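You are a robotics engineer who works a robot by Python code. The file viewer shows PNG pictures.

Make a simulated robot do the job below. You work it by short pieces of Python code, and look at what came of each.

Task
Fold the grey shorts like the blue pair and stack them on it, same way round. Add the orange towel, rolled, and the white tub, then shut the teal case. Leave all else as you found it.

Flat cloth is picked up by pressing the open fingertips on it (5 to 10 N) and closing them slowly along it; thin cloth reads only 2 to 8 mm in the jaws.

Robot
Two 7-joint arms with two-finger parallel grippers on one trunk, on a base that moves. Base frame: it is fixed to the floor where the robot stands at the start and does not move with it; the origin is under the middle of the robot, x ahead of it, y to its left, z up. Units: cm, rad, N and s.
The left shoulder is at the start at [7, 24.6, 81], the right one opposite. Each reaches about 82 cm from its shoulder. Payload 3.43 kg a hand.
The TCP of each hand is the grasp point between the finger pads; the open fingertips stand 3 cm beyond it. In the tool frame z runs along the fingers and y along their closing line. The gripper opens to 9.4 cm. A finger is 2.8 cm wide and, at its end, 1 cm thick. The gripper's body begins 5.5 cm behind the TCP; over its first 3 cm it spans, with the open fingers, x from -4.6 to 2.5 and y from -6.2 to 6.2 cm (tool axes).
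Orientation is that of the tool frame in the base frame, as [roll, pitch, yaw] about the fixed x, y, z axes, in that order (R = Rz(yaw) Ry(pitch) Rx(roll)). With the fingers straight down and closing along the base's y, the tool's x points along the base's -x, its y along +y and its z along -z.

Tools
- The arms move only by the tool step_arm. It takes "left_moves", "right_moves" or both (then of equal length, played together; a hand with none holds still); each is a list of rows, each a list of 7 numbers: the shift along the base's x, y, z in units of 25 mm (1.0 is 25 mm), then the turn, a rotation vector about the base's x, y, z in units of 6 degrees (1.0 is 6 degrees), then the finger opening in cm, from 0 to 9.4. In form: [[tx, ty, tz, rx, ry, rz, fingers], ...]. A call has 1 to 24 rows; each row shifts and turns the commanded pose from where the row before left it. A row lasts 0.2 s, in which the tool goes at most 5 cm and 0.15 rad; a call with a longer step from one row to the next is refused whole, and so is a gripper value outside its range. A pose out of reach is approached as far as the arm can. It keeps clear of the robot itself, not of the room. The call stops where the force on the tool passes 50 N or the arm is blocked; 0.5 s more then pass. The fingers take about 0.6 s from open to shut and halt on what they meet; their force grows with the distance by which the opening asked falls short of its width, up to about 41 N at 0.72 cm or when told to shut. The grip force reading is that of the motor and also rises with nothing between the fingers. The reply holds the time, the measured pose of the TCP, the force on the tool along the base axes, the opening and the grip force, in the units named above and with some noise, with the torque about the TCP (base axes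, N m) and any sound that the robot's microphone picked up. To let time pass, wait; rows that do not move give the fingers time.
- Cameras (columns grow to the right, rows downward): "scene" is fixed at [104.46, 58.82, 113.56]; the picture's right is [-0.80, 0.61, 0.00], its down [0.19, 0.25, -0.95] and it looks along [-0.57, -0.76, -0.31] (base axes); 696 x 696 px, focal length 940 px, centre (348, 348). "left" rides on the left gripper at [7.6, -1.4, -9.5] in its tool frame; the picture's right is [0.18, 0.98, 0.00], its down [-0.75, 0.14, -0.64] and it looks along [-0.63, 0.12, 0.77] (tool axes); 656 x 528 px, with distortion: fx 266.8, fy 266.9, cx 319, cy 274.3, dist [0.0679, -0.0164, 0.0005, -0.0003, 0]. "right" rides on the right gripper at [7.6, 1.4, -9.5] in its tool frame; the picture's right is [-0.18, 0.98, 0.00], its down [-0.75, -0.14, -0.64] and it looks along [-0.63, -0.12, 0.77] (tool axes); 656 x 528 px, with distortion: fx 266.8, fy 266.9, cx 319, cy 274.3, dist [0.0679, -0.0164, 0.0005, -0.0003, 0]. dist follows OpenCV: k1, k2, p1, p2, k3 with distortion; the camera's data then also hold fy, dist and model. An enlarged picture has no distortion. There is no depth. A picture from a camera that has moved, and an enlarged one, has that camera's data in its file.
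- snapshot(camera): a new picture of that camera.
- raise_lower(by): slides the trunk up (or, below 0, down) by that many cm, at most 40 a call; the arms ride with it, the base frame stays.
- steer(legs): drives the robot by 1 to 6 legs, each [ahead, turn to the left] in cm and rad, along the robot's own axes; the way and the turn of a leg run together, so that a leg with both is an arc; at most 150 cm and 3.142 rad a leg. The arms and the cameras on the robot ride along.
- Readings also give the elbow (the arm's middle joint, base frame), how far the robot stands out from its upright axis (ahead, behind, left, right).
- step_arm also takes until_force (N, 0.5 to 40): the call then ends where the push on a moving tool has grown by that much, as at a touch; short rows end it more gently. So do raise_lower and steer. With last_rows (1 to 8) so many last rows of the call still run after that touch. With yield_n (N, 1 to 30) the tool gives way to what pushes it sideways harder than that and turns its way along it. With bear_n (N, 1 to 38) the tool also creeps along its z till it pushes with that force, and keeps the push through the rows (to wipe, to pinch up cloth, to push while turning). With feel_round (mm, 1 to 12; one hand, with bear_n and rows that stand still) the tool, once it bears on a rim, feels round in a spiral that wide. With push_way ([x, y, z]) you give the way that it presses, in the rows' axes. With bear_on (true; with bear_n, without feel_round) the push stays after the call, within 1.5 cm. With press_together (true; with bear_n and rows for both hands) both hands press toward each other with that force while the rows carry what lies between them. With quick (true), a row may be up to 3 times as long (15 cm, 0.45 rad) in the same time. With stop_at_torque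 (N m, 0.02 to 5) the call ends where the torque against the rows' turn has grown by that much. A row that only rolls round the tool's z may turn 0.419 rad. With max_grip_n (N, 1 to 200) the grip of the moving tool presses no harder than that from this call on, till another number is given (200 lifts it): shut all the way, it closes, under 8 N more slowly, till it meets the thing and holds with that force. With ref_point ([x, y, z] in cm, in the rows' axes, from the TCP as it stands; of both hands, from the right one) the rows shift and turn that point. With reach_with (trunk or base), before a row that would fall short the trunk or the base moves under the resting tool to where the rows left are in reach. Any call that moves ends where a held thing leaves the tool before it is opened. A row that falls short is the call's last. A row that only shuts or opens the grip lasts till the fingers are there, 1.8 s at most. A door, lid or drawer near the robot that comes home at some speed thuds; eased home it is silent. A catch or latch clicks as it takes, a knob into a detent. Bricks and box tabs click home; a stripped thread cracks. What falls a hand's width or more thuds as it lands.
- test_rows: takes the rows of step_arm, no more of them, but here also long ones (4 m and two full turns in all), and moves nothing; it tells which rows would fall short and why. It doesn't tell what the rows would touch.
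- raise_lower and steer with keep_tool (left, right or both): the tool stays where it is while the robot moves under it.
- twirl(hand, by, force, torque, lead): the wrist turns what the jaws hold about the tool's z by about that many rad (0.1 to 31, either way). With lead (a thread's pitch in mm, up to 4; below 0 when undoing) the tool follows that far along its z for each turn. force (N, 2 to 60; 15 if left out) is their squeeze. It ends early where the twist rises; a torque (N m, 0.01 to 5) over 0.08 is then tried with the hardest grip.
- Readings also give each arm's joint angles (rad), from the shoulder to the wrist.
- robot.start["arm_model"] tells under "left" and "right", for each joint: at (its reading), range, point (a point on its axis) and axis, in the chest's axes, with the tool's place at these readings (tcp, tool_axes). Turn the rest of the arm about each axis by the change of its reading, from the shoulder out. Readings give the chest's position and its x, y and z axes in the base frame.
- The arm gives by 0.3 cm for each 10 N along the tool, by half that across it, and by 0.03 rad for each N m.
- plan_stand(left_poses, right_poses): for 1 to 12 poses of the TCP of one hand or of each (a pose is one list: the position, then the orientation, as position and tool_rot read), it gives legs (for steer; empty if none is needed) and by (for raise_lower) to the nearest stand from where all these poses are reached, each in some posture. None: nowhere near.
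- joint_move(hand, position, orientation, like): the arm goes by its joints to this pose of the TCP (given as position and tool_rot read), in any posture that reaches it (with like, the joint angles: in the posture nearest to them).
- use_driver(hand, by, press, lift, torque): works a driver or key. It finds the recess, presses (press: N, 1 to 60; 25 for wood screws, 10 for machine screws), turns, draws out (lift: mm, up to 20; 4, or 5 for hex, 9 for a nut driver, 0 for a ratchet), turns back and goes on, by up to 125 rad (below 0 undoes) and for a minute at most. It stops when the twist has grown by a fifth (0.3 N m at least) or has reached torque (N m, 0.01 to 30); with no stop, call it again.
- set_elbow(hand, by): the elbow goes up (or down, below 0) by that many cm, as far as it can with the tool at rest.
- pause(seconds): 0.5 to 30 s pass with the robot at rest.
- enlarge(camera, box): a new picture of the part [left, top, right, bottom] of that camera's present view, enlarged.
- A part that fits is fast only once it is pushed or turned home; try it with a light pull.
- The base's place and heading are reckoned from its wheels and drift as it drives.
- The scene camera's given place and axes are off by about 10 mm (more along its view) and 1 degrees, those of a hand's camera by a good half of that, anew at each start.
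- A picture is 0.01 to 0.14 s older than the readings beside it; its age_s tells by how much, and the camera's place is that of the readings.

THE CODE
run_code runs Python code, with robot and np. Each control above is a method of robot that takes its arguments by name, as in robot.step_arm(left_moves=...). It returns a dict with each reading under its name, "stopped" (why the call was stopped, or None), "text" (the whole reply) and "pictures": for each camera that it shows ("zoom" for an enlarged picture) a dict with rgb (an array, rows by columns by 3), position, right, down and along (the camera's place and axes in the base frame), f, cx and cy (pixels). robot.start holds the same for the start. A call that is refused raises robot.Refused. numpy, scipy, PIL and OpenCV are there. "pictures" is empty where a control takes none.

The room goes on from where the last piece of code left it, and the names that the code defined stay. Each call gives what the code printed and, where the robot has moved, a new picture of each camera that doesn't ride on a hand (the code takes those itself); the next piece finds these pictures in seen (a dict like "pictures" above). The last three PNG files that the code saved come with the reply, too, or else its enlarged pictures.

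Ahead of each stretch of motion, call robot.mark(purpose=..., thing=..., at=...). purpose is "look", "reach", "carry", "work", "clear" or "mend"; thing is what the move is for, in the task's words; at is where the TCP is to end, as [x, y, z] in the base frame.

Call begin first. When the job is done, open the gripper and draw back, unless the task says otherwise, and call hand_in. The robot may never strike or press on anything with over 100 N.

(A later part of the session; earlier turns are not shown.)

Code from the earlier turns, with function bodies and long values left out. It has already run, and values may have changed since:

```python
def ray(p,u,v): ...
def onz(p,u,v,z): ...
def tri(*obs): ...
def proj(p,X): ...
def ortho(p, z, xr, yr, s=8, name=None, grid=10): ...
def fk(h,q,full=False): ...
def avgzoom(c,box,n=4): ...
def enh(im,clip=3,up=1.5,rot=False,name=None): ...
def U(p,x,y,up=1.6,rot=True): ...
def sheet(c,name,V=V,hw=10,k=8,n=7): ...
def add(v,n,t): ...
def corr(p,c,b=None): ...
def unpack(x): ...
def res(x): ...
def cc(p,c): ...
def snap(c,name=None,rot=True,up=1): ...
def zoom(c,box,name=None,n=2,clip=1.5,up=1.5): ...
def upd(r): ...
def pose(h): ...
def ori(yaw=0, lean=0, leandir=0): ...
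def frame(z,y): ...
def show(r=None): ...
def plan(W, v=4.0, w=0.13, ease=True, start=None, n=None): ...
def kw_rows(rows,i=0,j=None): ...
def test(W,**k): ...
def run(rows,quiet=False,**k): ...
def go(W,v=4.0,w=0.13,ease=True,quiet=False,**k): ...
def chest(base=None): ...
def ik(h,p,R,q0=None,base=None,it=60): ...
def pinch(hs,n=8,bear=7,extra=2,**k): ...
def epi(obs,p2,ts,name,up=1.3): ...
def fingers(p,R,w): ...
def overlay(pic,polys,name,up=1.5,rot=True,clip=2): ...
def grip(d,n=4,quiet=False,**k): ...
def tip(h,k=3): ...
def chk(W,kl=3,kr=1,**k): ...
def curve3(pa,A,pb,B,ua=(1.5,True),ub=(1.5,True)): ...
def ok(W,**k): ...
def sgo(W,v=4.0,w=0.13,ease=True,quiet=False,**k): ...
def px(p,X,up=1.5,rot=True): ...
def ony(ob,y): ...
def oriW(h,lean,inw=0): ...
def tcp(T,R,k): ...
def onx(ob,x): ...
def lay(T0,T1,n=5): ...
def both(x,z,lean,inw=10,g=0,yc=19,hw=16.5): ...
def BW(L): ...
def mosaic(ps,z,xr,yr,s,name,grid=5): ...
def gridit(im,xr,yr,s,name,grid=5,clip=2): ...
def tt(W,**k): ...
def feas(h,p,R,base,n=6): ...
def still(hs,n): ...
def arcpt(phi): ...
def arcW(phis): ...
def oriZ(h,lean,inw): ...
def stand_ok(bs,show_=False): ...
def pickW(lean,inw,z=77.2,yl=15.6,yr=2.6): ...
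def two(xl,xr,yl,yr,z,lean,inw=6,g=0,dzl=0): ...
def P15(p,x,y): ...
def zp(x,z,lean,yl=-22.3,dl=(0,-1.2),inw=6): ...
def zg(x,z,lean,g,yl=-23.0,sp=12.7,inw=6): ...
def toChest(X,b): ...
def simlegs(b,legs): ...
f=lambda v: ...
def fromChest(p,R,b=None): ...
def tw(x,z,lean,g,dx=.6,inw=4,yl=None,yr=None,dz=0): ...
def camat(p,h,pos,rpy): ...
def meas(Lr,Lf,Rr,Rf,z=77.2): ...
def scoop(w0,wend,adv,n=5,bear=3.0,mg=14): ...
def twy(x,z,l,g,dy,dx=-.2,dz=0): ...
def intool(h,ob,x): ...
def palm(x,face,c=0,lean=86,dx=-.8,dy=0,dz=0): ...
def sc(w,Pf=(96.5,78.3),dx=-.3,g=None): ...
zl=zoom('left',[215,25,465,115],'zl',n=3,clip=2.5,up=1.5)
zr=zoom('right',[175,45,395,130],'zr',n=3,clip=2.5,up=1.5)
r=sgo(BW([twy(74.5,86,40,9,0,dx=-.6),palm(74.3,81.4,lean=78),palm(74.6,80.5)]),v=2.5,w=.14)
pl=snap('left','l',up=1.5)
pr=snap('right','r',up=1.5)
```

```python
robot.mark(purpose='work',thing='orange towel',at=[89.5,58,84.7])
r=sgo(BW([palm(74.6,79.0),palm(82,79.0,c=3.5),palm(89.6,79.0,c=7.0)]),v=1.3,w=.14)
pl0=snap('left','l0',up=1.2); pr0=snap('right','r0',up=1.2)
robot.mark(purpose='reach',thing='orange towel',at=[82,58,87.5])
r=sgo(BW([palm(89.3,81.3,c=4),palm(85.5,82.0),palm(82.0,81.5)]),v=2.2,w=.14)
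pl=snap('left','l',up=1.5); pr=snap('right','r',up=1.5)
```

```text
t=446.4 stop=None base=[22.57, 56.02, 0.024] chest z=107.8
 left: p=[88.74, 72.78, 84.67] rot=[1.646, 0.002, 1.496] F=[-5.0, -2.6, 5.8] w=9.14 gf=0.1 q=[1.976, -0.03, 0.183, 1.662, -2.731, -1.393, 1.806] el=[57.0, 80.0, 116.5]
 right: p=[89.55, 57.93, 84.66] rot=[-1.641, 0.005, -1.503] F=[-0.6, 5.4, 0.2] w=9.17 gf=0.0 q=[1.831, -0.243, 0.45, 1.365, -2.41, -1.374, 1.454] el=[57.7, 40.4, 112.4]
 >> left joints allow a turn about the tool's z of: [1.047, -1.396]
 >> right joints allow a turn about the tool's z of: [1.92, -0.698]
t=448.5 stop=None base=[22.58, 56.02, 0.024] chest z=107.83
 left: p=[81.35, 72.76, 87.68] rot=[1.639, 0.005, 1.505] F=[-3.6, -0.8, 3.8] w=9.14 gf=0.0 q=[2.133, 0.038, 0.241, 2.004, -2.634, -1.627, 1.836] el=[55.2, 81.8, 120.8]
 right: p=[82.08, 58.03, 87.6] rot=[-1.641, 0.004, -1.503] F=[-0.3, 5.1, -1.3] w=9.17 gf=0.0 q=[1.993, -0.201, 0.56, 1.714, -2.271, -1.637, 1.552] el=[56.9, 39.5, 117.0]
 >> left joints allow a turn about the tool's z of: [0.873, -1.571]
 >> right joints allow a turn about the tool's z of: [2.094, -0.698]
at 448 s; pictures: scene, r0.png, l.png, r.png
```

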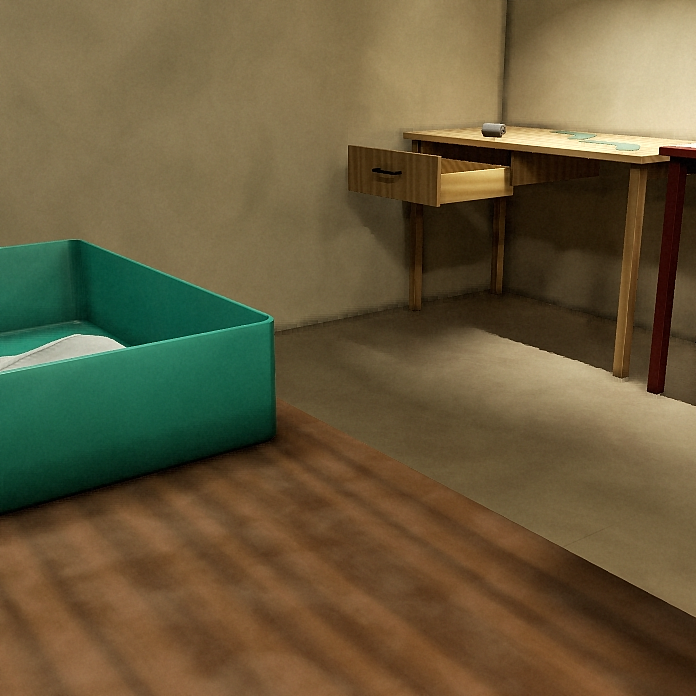

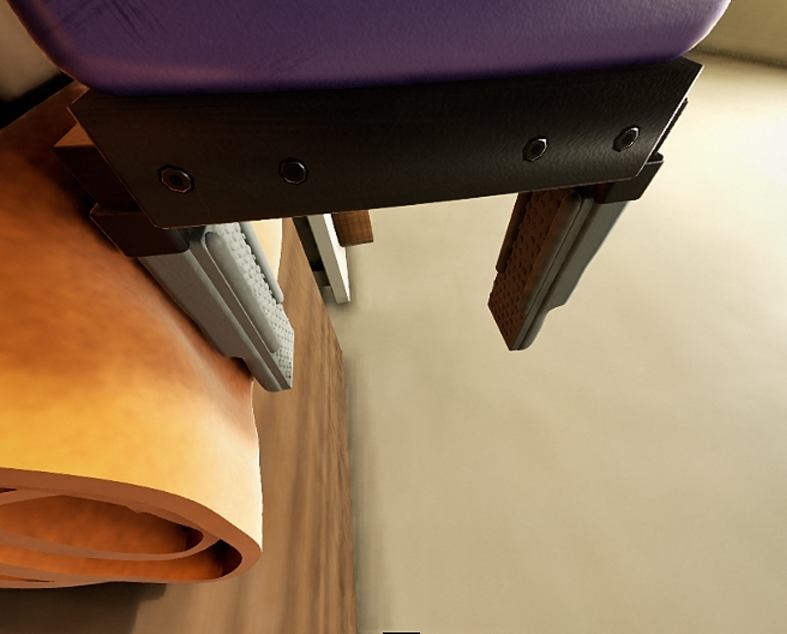

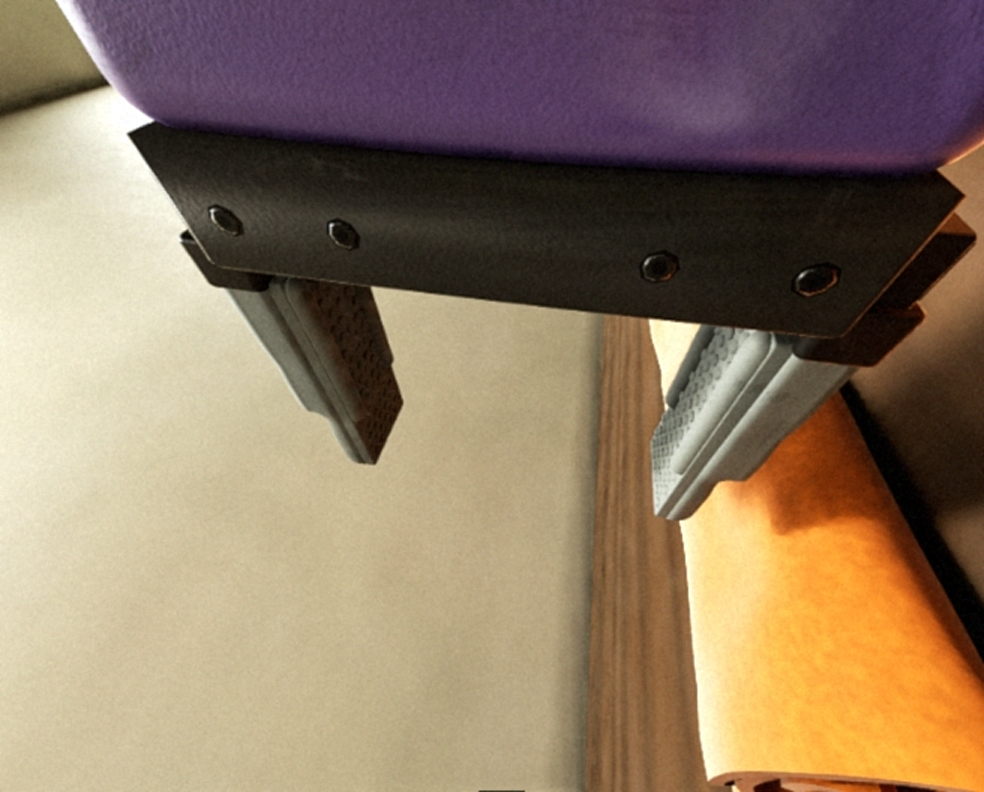

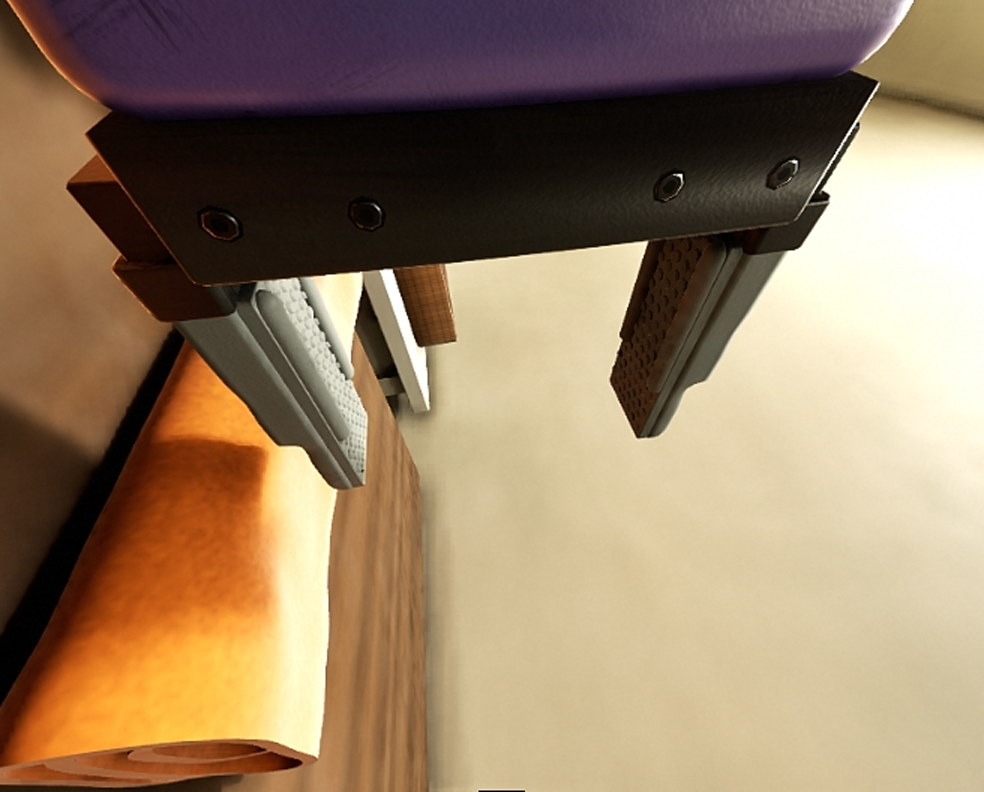

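```python
robot.mark(purpose='reach',thing='orange towel',at=[83.5,57.8,85.3])
r=sgo(BW([twy(85,86.3,58,8.5,0,dx=-.6),twy(85,82.8,26,7.0,0,dx=-.6)]),v=2.5,w=.14)
pl=snap('left','l',up=1.5); pr=snap('right','r',up=1.5)
```

```text
t=450.9 stop=None base=[22.57, 56.02, 0.024] chest z=107.94
 left: p=[83.05, 73.08, 85.44] rot=[2.69, 0.066, 1.546] F=[-2.1, -1.4, 0.9] w=7.13 gf=0.0 q=[2.377, -0.251, 0.009, 1.672, -2.604, 0.318, 1.117] el=[50.9, 74.0, 126.1]
 right: p=[83.75, 57.82, 85.53] rot=[-2.688, 0.065, -1.539] F=[-0.6, 0.8, -0.9] w=7.16 gf=0.1 q=[2.023, 0.037, 0.794, 1.393, -1.145, -0.874, -0.049] el=[57.4, 33.2, 118.8]
 >> left joints allow a turn about the tool's z of: [4.189, -0.349]
 >> right joints allow a turn about the tool's z of: [2.967, -2.967]
at 451 s; pictures: scene, l.png, r.png
```

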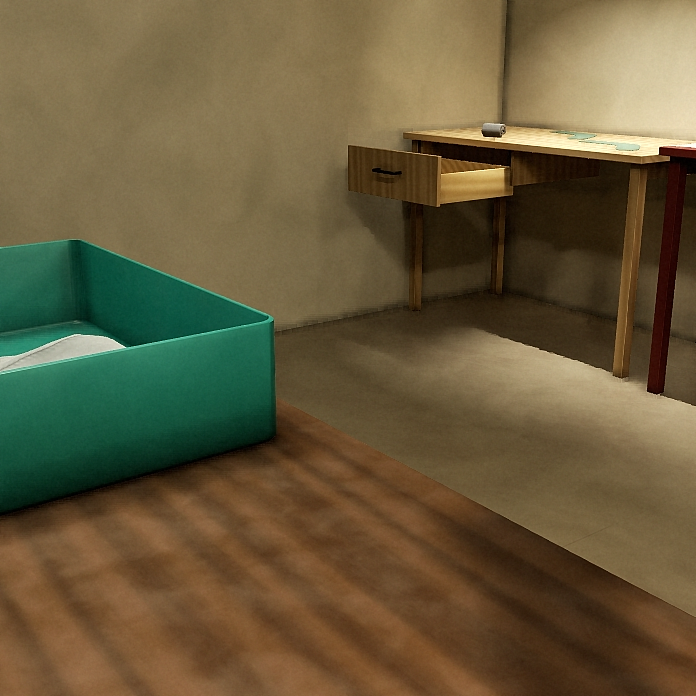

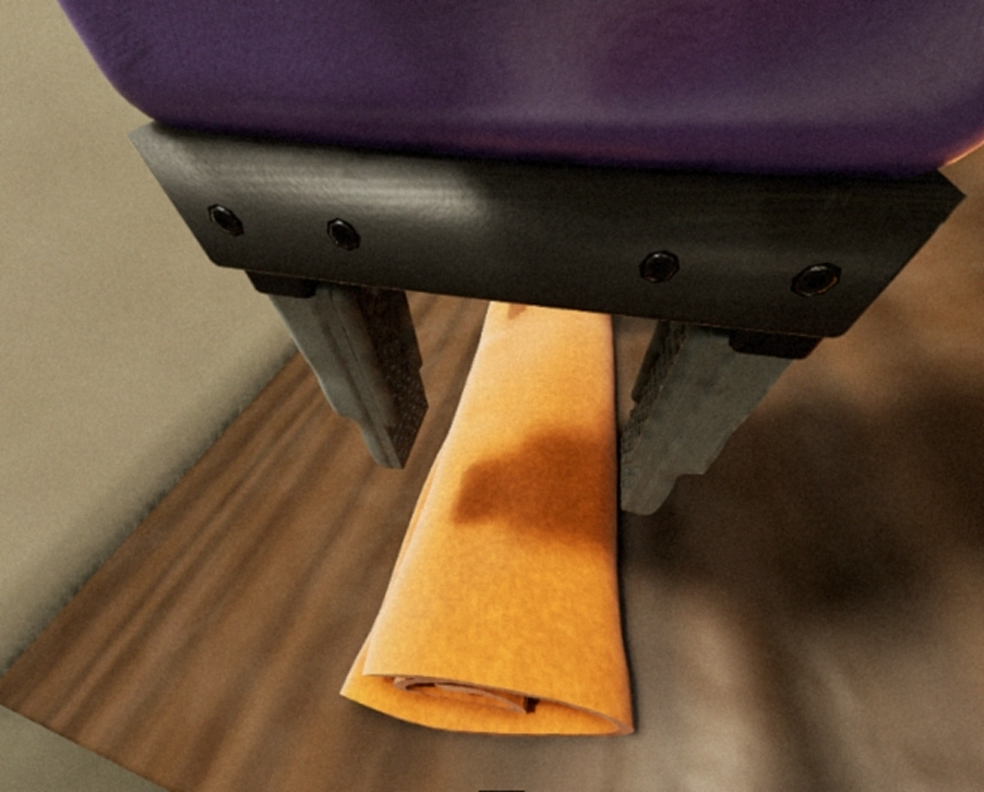

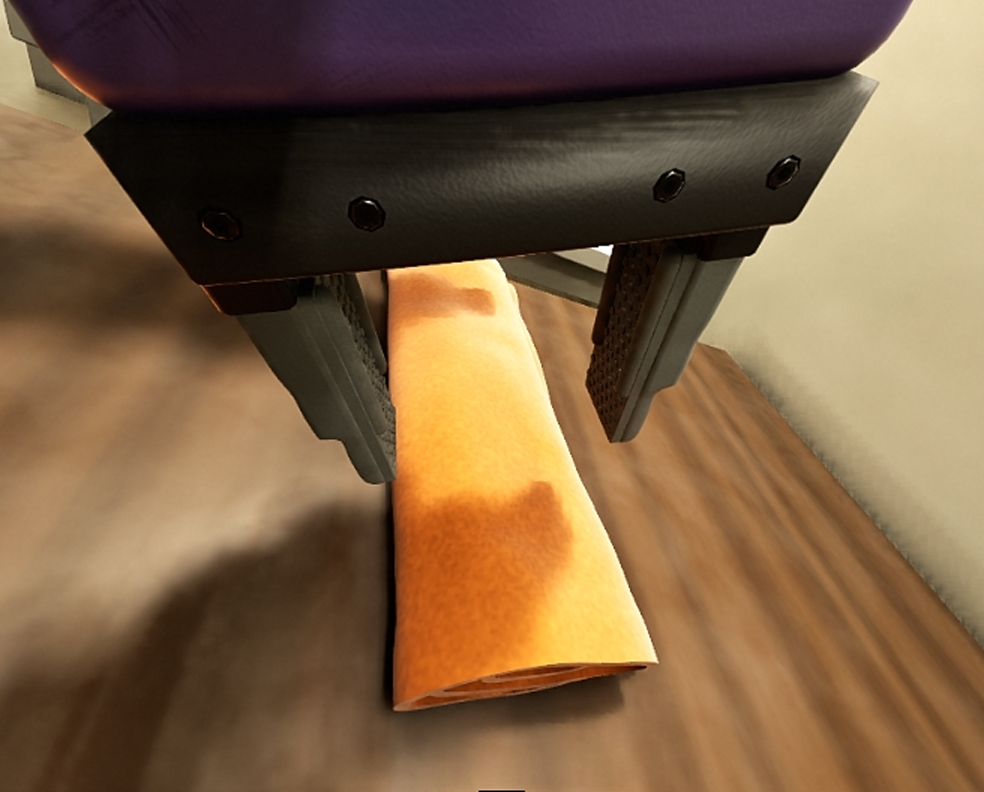

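```python
meas([(633,730),(617,560),(615,420),(611,320)],[(363,673),(415,545),(460,400),(490,305)],[(393,709),(394,540),(390,400),(386,275)],[(658,662),(600,520),(550,400),(500,265)],z=78.2)
print(onz(*U(pl,340,692,1.5,True),76.8))
zl=zoom('left',[222,25,442,105],'zl',n=3,clip=2.5,up=1.5)
zr=zoom('right',[205,40,405,115],'zr',n=3,clip=2.5,up=1.5)
```

```text
Lrear [[81.5, 79.0], [81.9, 74.6], [82.0, 68.2], [82.3, 60.3]]
Lfront [[91.4, 78.9], [91.1, 74.1], [91.6, 65.0], [92.2, 54.3]]
Rrear [[82.6, 51.3], [82.6, 55.9], [82.4, 62.7], [82.1, 73.7]]
Rfront [[92.7, 51.4], [92.5, 57.0], [92.1, 64.7], [91.9, 80.8]]
[93.48484046 79.40361442 76.8       ]
at 451 s; pictures: zl.png, zr.png
```

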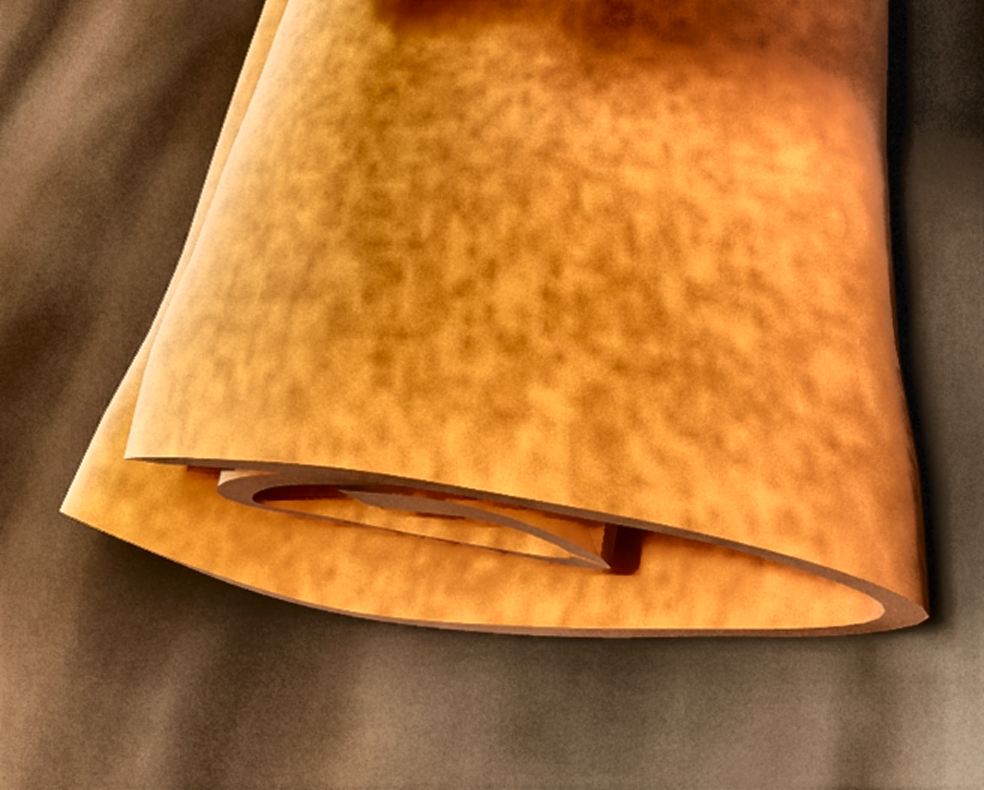

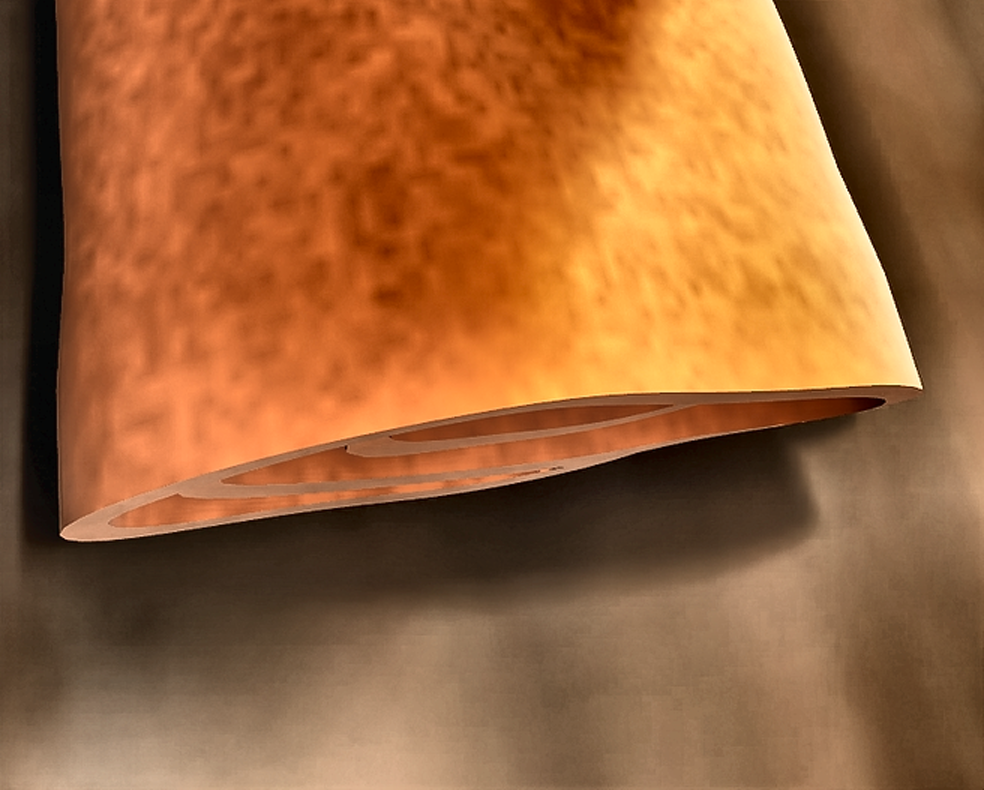

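```python
Rr_=oriW('right',22,2)
W={'left':[([78,77,92],ori(-70,22,0),7),([68,81,100],ori(-25,22,0),7)],
   'right':[(tcp([85.8,61,83.6],oriW('right',25,3),3),oriW('right',25,3),8.2),(tcp([86.4,65.2,83.5],Rr_,3),Rr_,9.4)]}
print(tt(W))
robot.mark(purpose='reach',thing='orange towel',at=[86.3,65.2,80])
r=sgo(W,v=3.5,w=.14,quiet=True)
r=upd(robot.steer(legs=[[7,0]],keep_tool='right'));show(r)
pr=snap('right','r',up=1.5); pl=snap('left','l',up=1.5)
```

```text
left hand would fall short: row 8, 9, 10 (row 8: the arm would meet the robot's body; short by 1.3 cm and 0.087 rad; another posture of the arm reaches the last pose; with reach_with the robot looks for a place from which the rows are in reach)
TEST: left hand would fall short: row 8, 9, 10 (row 8: the arm would meet the robot's body; short by 1.2 cm and 0.07 rad; another posture of the arm reaches the last pose; with reach_with the robot looks for a place from which the rows are in reach)
Traceback (most recent call last):
  File "code179", line 6, in <module>
    r=sgo(W,v=3.5,w=.14,quiet=True)
  File "code43", line 9, in sgo
    assert ok(W,v=v,w=w,ease=ease)
           ~~^^^^^^^^^^^^^^^^^^^^^
AssertionError
at 451 s; pictures: scene
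```

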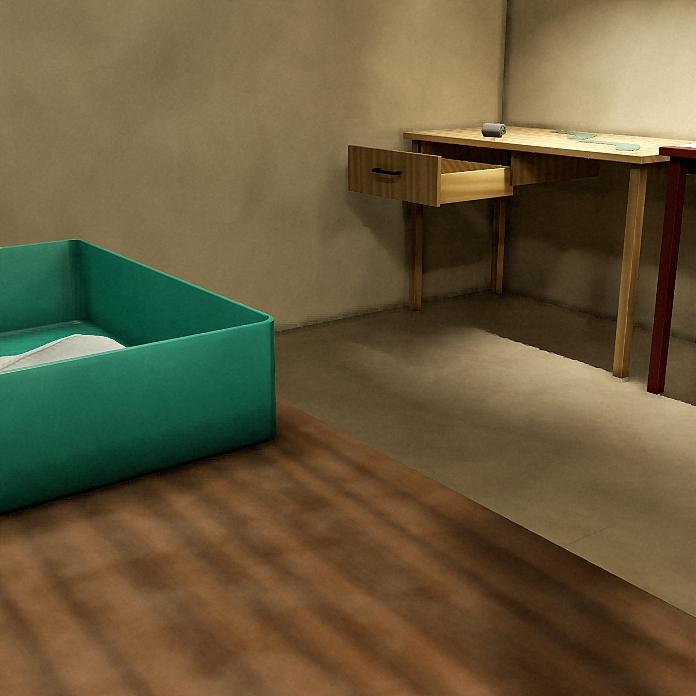

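```python
for nm,wp in dict(a=[([78,78,92],ori(-88,5,0),7),([70,82,99],ori(-40,5,0),7)],
                  b=[([78,78,92],ori(-90,22,0),7),([70,82,99],ori(-90,22,0),7)],
                  c=[([78,78,92],ori(-88,40,0),7),([72,82,99],ori(-45,45,0),7)],
                  d=[([78,80,92],ori(-88,0,0),7),([68,84,98],ori(-85,0,0),7)],
                  e=[([78,78,92],ori(-88,0,0),7),([68,82,98],ori(-10,10,0),7)]).items():
    print(nm,tt({'left':wp})[:200])
```

```text
a left hand would fall short: row 3, 4, 5, 6, 7, 8, 9, 10, 11 (row 3: the arm would meet the robot's body; short by 1.5 cm and 0.07 rad; another posture of the arm reaches the last pose; with reach_with
b left hand would fall short: row 7 (row 7: the arm would meet the robot's body; short by 1.1 cm and 0.0 rad; another posture of the arm reaches the last pose; with reach_with the robot looks for a plac
c every row is in reach
d left hand would fall short: row 3, 4, 5 (row 3: the arm would meet the robot's body; short by 0.4 cm and 0.017 rad; another posture of the arm reaches the last pose; with reach_with the robot looks fo
e left hand would fall short: row 3, 4, 5, 6, 7, 8, 9, 10, 11, 12, 13, 14, 15 (row 3: the arm would meet the robot's body; short by 1.2 cm and 0.052 rad; another posture of the arm reaches the last pose
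at 451 s; pictures: scene
```

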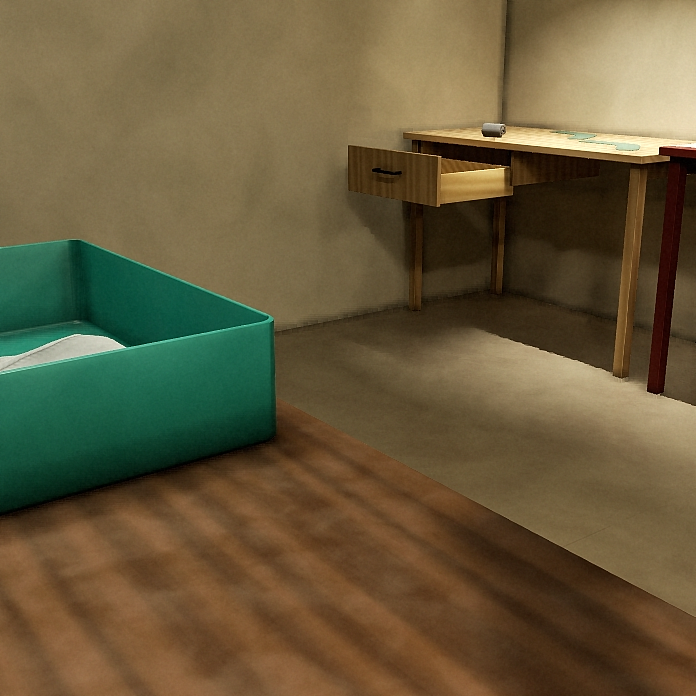

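```python
W={'left':[([78,78,92],ori(-88,40,0),7),([72,82,99],ori(-45,45,0),7)],
   'right':[(tcp([85.8,61,83.6],oriW('right',25,3),3),oriW('right',25,3),8.2),(tcp([86.4,65.2,83.5],Rr_,3),Rr_,9.4)]}
robot.mark(purpose='reach',thing='orange towel',at=[86.3,65.2,80])
r=sgo(W,v=3.5,w=.14,quiet=True)
r=upd(robot.steer(legs=[[7,0]],keep_tool='right'));show(r)
pr=snap('right','r',up=1.5); pl=snap('left','l',up=1.5)
```

```text
t=455.8 stop=None base=[30.38, 56.26, 0.026] chest z=107.79
 left: p=[79.02, 82.15, 99.04] rot=[2.524, 0.522, 2.18] F=[-2.9, -1.5, 2.3] w=7.13 gf=0.1 q=[2.964, 0.761, 0.222, 2.353, -1.735, -0.73, 0.841] el=[42.4, 100.5, 128.4]
 right: p=[85.22, 65.0, 86.25] rot=[-2.754, 0.033, -1.557] F=[-0.2, 1.0, -1.3] w=9.37 gf=0.0 q=[2.059, -0.14, 0.859, 1.363, -0.988, -1.014, 0.075] el=[63.3, 38.5, 119.4]
at 456 s; pictures: scene, r.png, l.png
```

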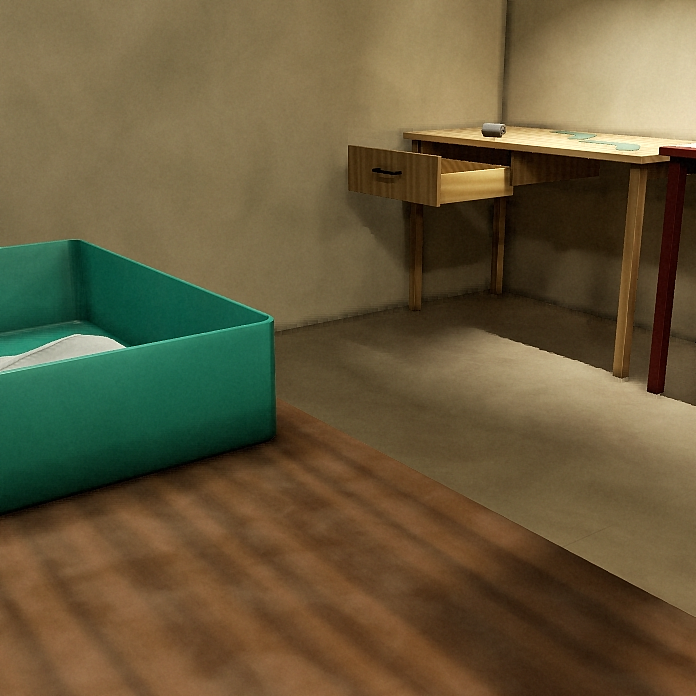

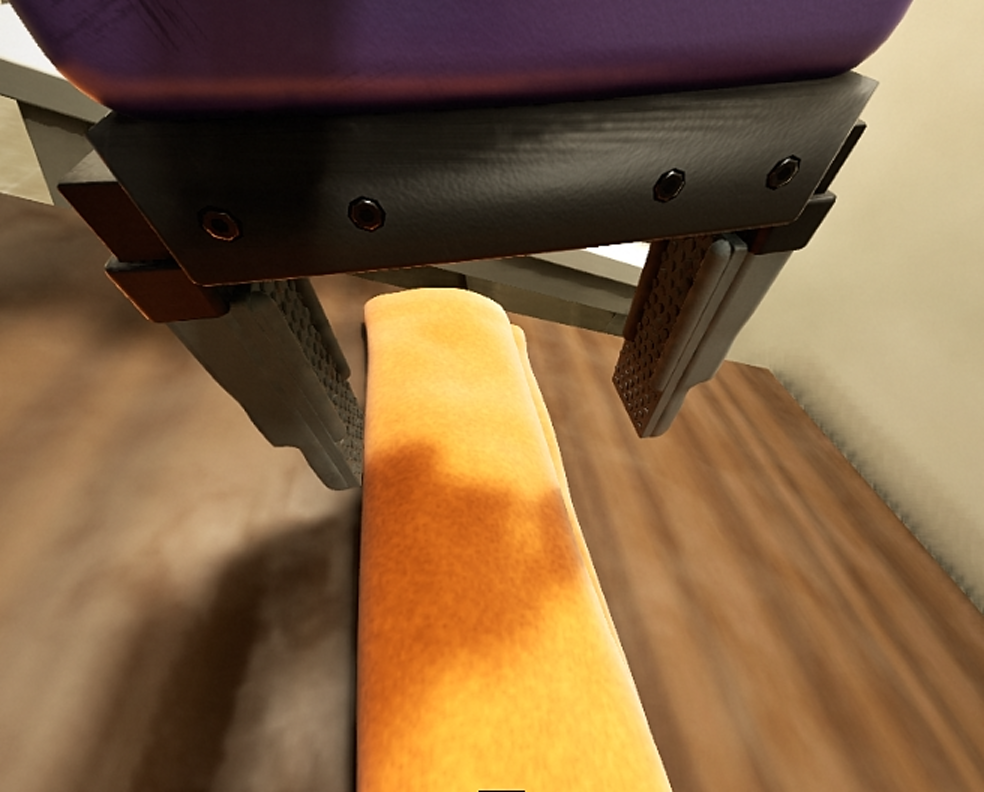

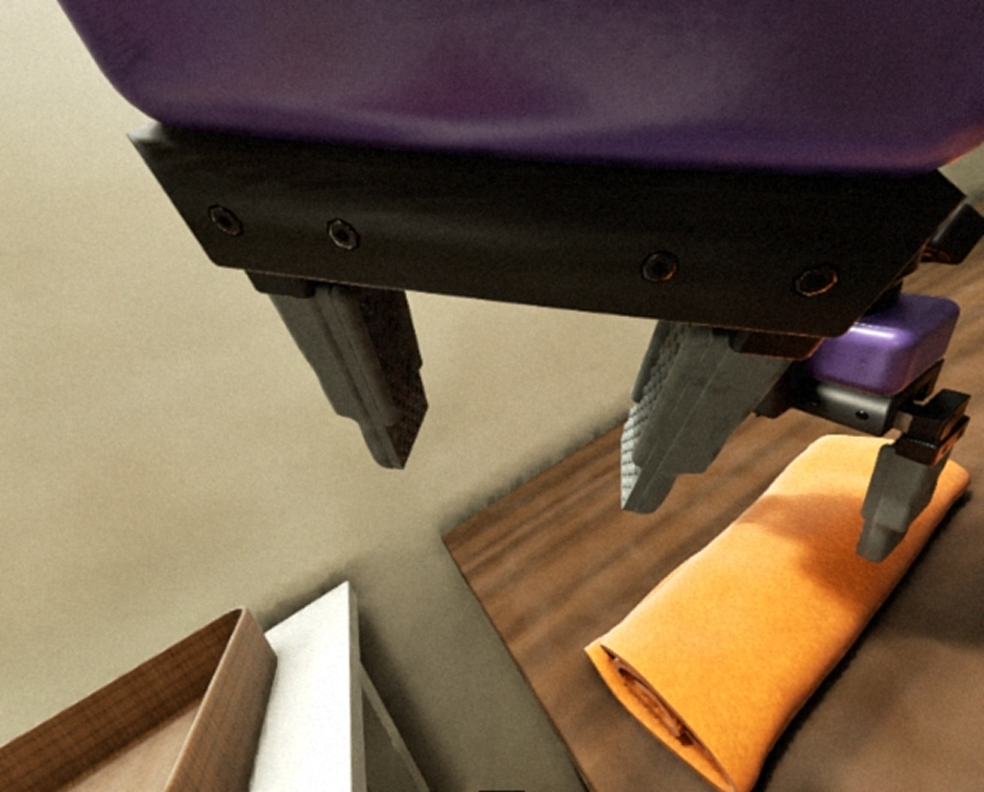

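```python
pr=snap('right','r.png'); pl=snap('left','l.png')
print(pose('right'),pose('left'))
```

```text
(array([85.22, 65.  , 86.25]), Rotation.from_matrix(array([[ 1.37883780e-02, -9.25905557e-01,  3.77503352e-01],
                            [-9.99360433e-01, -3.03278553e-04,  3.57579661e-02],
                            [-3.29940108e-02, -3.77754958e-01, -9.25317560e-01]]))) (array([79.02, 82.15, 99.04]), Rotation.from_matrix(array([[-0.49600914,  0.50339178,  0.70751088],
                            [ 0.71088553,  0.70330482, -0.0020242 ],
                            [-0.49861478,  0.50195522, -0.70669955]])))
at 456 s; pictures: r.png.png, l.png.png
```

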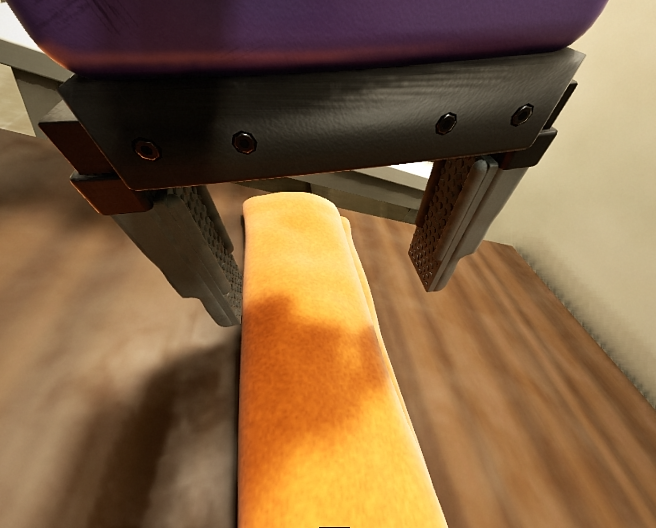

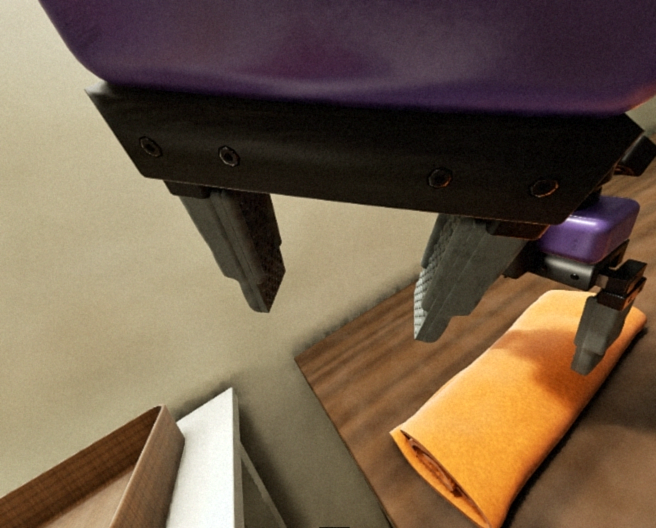

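```python
for (x,y) in [(238,500),(240,420),(240,350),(243,280),(244,210)]:
    print('rear',[np.round(onz(*U(pr,x,y,1),z),1) for z in (77.5,78.5)])
for (x,y) in [(436,500),(410,430),(385,350),(362,280),(340,215)]:
    print('front',[np.round(onz(*U(pr,x,y,1),z),1) for z in (77.5,78.5,79.5)])
for (x,y) in [(372,290),(352,225)]:
    print('hump',[np.round(onz(*U(pr,x,y,1),z),1) for z in (76.5,77.3)])
print(pr['position'])
mosaic([pr],78,(74,100),(48,84),22,'m1',grid=2)
z=zoom('left',[30,0,290,230],'zl')
```

```text
rear [array([82.9, 57.7, 77.5]), array([82.8, 57.6, 78.5])]
rear [array([82.8, 60.6, 77.5]), array([82.7, 60.4, 78.5])]
rear [array([82.6, 64.2, 77.5]), array([82.4, 63.7, 78.5])]
rear [array([82.5, 69.4, 77.5]), array([82.4, 68.6, 78.5])]
rear [array([82.3, 77.4, 77.5]), array([82.2, 76.1, 78.5])]
front [array([92.9, 56. , 77.5]), array([92.2, 56. , 78.5]), array([91.4, 56.1, 79.5])]
front [array([92.7, 59.1, 77.5]), array([92. , 58.9, 78.5]), array([91.2, 58.8, 79.5])]
front [array([92.8, 64. , 77.5]), array([92. , 63.5, 78.5]), array([91.3, 63.1, 79.5])]
front [array([92.7, 70.4, 77.5]), array([91.9, 69.6, 78.5]), array([91.2, 68.8, 79.5])]
front [array([92.5, 79.6, 77.5]), array([91.8, 78.2, 78.5]), array([91. , 76.8, 79.5])]
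hump [array([94.2, 70.2, 76.5]), array([93.6, 69.6, 77.3])]
hump [array([94.4, 79.5, 76.5]), array([93.8, 78.5, 77.3])]
[80.668965   56.76897386 93.75779559]
at 456 s; pictures: m1.png, zl.png
```

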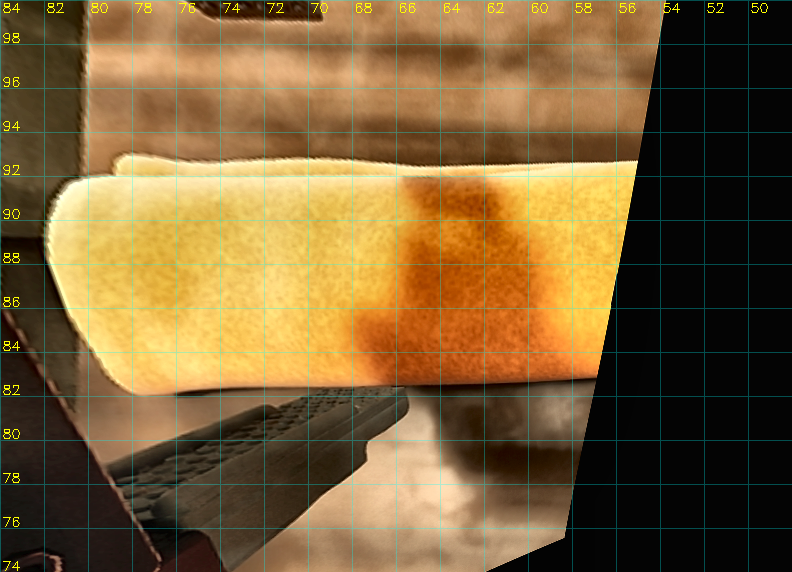

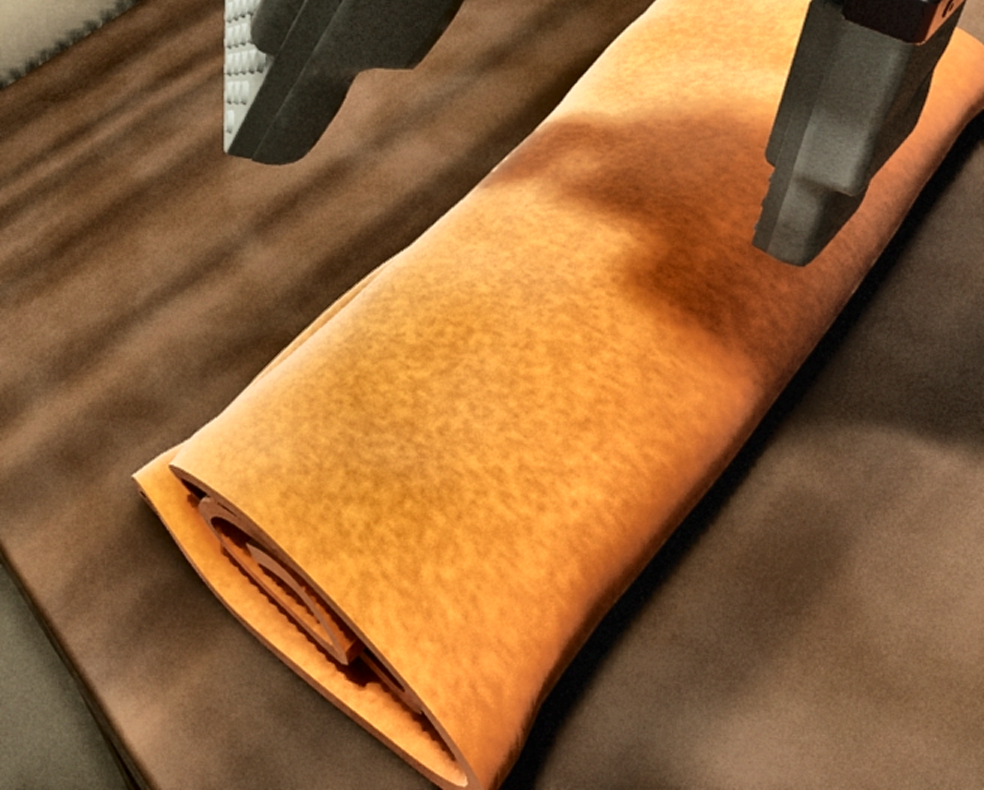

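```python
def rt(x,z,lean,y=65.2,g=9.4,inw=2):
    R=oriW('right',lean,inw); return (np.array([x,y,z])-R.apply([0,g/2,3]),R,g)
W={'right':[rt(81.9,78.5,22),rt(82.2,76.6,22),rt(83.1,76.55,21),rt(83.1,76.4,13),rt(83.1,76.3,6)]}
robot.mark(purpose='reach',thing='orange towel roll',at=[float(v) for v in W['right'][-1][0]])
r=sgo(W,v=1.2,w=0.06)
pr=snap('right','r',up=1.5); z=zoom('left',[0,0,290,260],'zl')
```

```text
t=458.5 stop=None base=[30.36, 56.26, 0.026] chest z=107.79
 left: p=[79.04, 82.15, 99.02] rot=[2.524, 0.522, 2.18] F=[-2.7, -1.5, 2.4] w=7.13 gf=0.0 q=[2.964, 0.761, 0.222, 2.353, -1.735, -0.73, 0.841] el=[42.4, 100.5, 128.4]
 right: p=[87.45, 65.04, 79.73] rot=[-3.035, 0.038, -1.567] F=[-0.6, 0.2, -0.3] w=9.37 gf=0.1 q=[1.728, -0.197, 0.916, 0.904, -0.709, -1.26, -0.243] el=[65.1, 40.3, 110.4]
 >> right joints allow a turn about the tool's z of: [2.793, -2.967]
at 458 s; pictures: scene, r.png, zl.png
```

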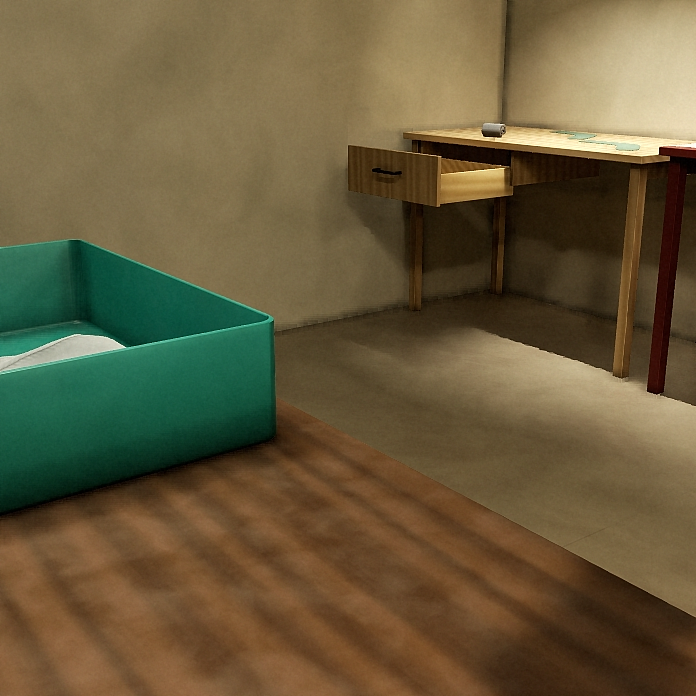

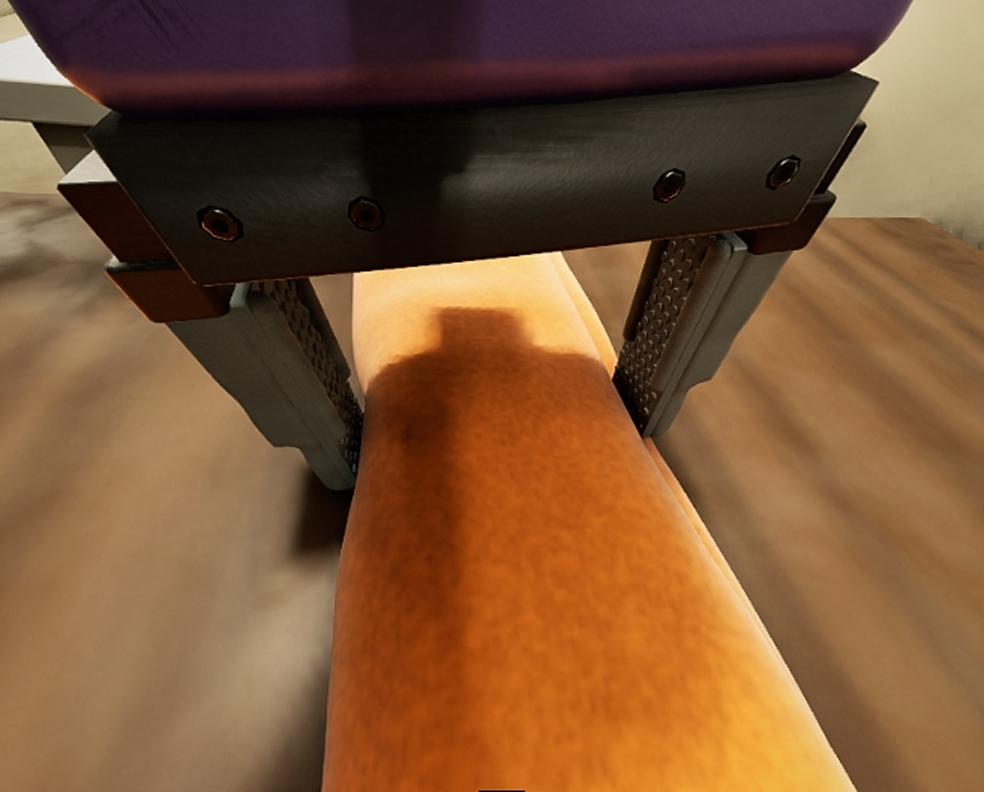

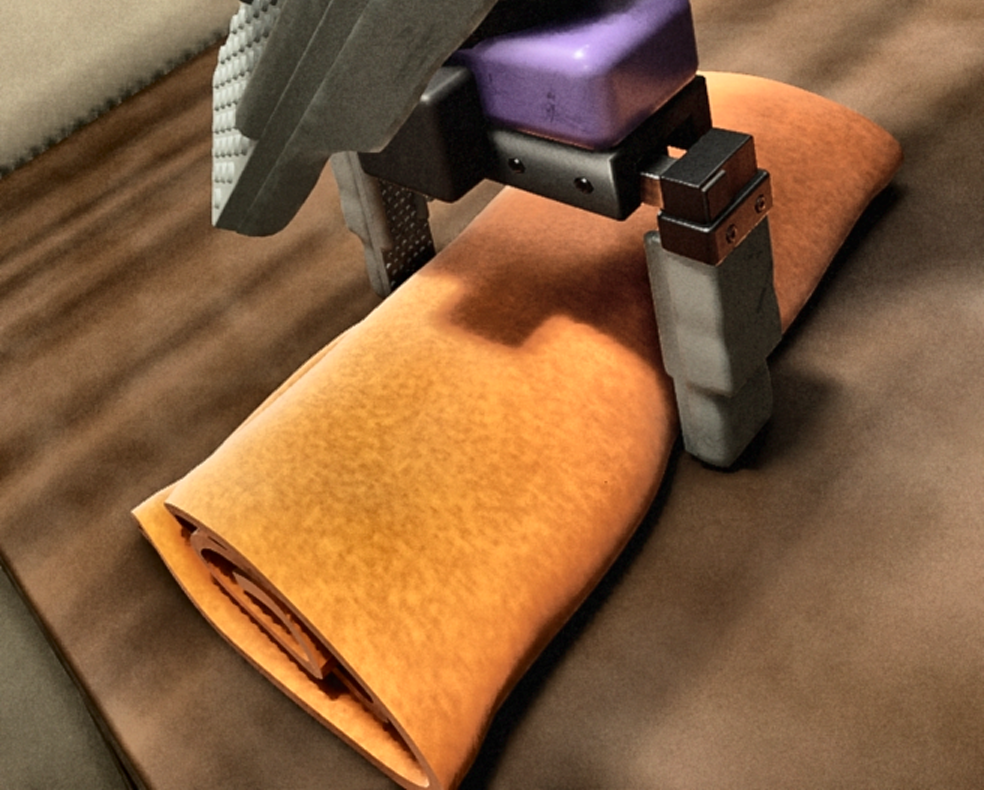

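```python
robot.mark(purpose='work',thing='orange towel roll',at=[float(v) for v in pose('right')[0]])
r=grip({'right':4.5},n=7)
pr=snap('right','r',up=1.5); z=zoom('left',[0,0,290,260],'zl')
```

```text
t=460.6 stop=None base=[30.36, 56.26, 0.026] chest z=107.79
 left: p=[79.03, 82.14, 99.02] rot=[2.524, 0.522, 2.18] F=[-2.6, -1.6, 2.3] w=7.13 gf=0.1 q=[2.964, 0.761, 0.222, 2.353, -1.735, -0.73, 0.841] el=[42.4, 100.5, 128.4]
 right: p=[87.5, 65.09, 79.79] rot=[-3.035, 0.038, -1.567] F=[-0.1, 0.1, 0.6] w=4.36 gf=0.6 q=[1.726, -0.201, 0.916, 0.897, -0.705, -1.264, -0.244] el=[65.1, 40.4, 110.3]
 >> right joints allow a turn about the tool's z of: [2.793, -2.967]
at 461 s; pictures: scene, r.png, zl.png
```

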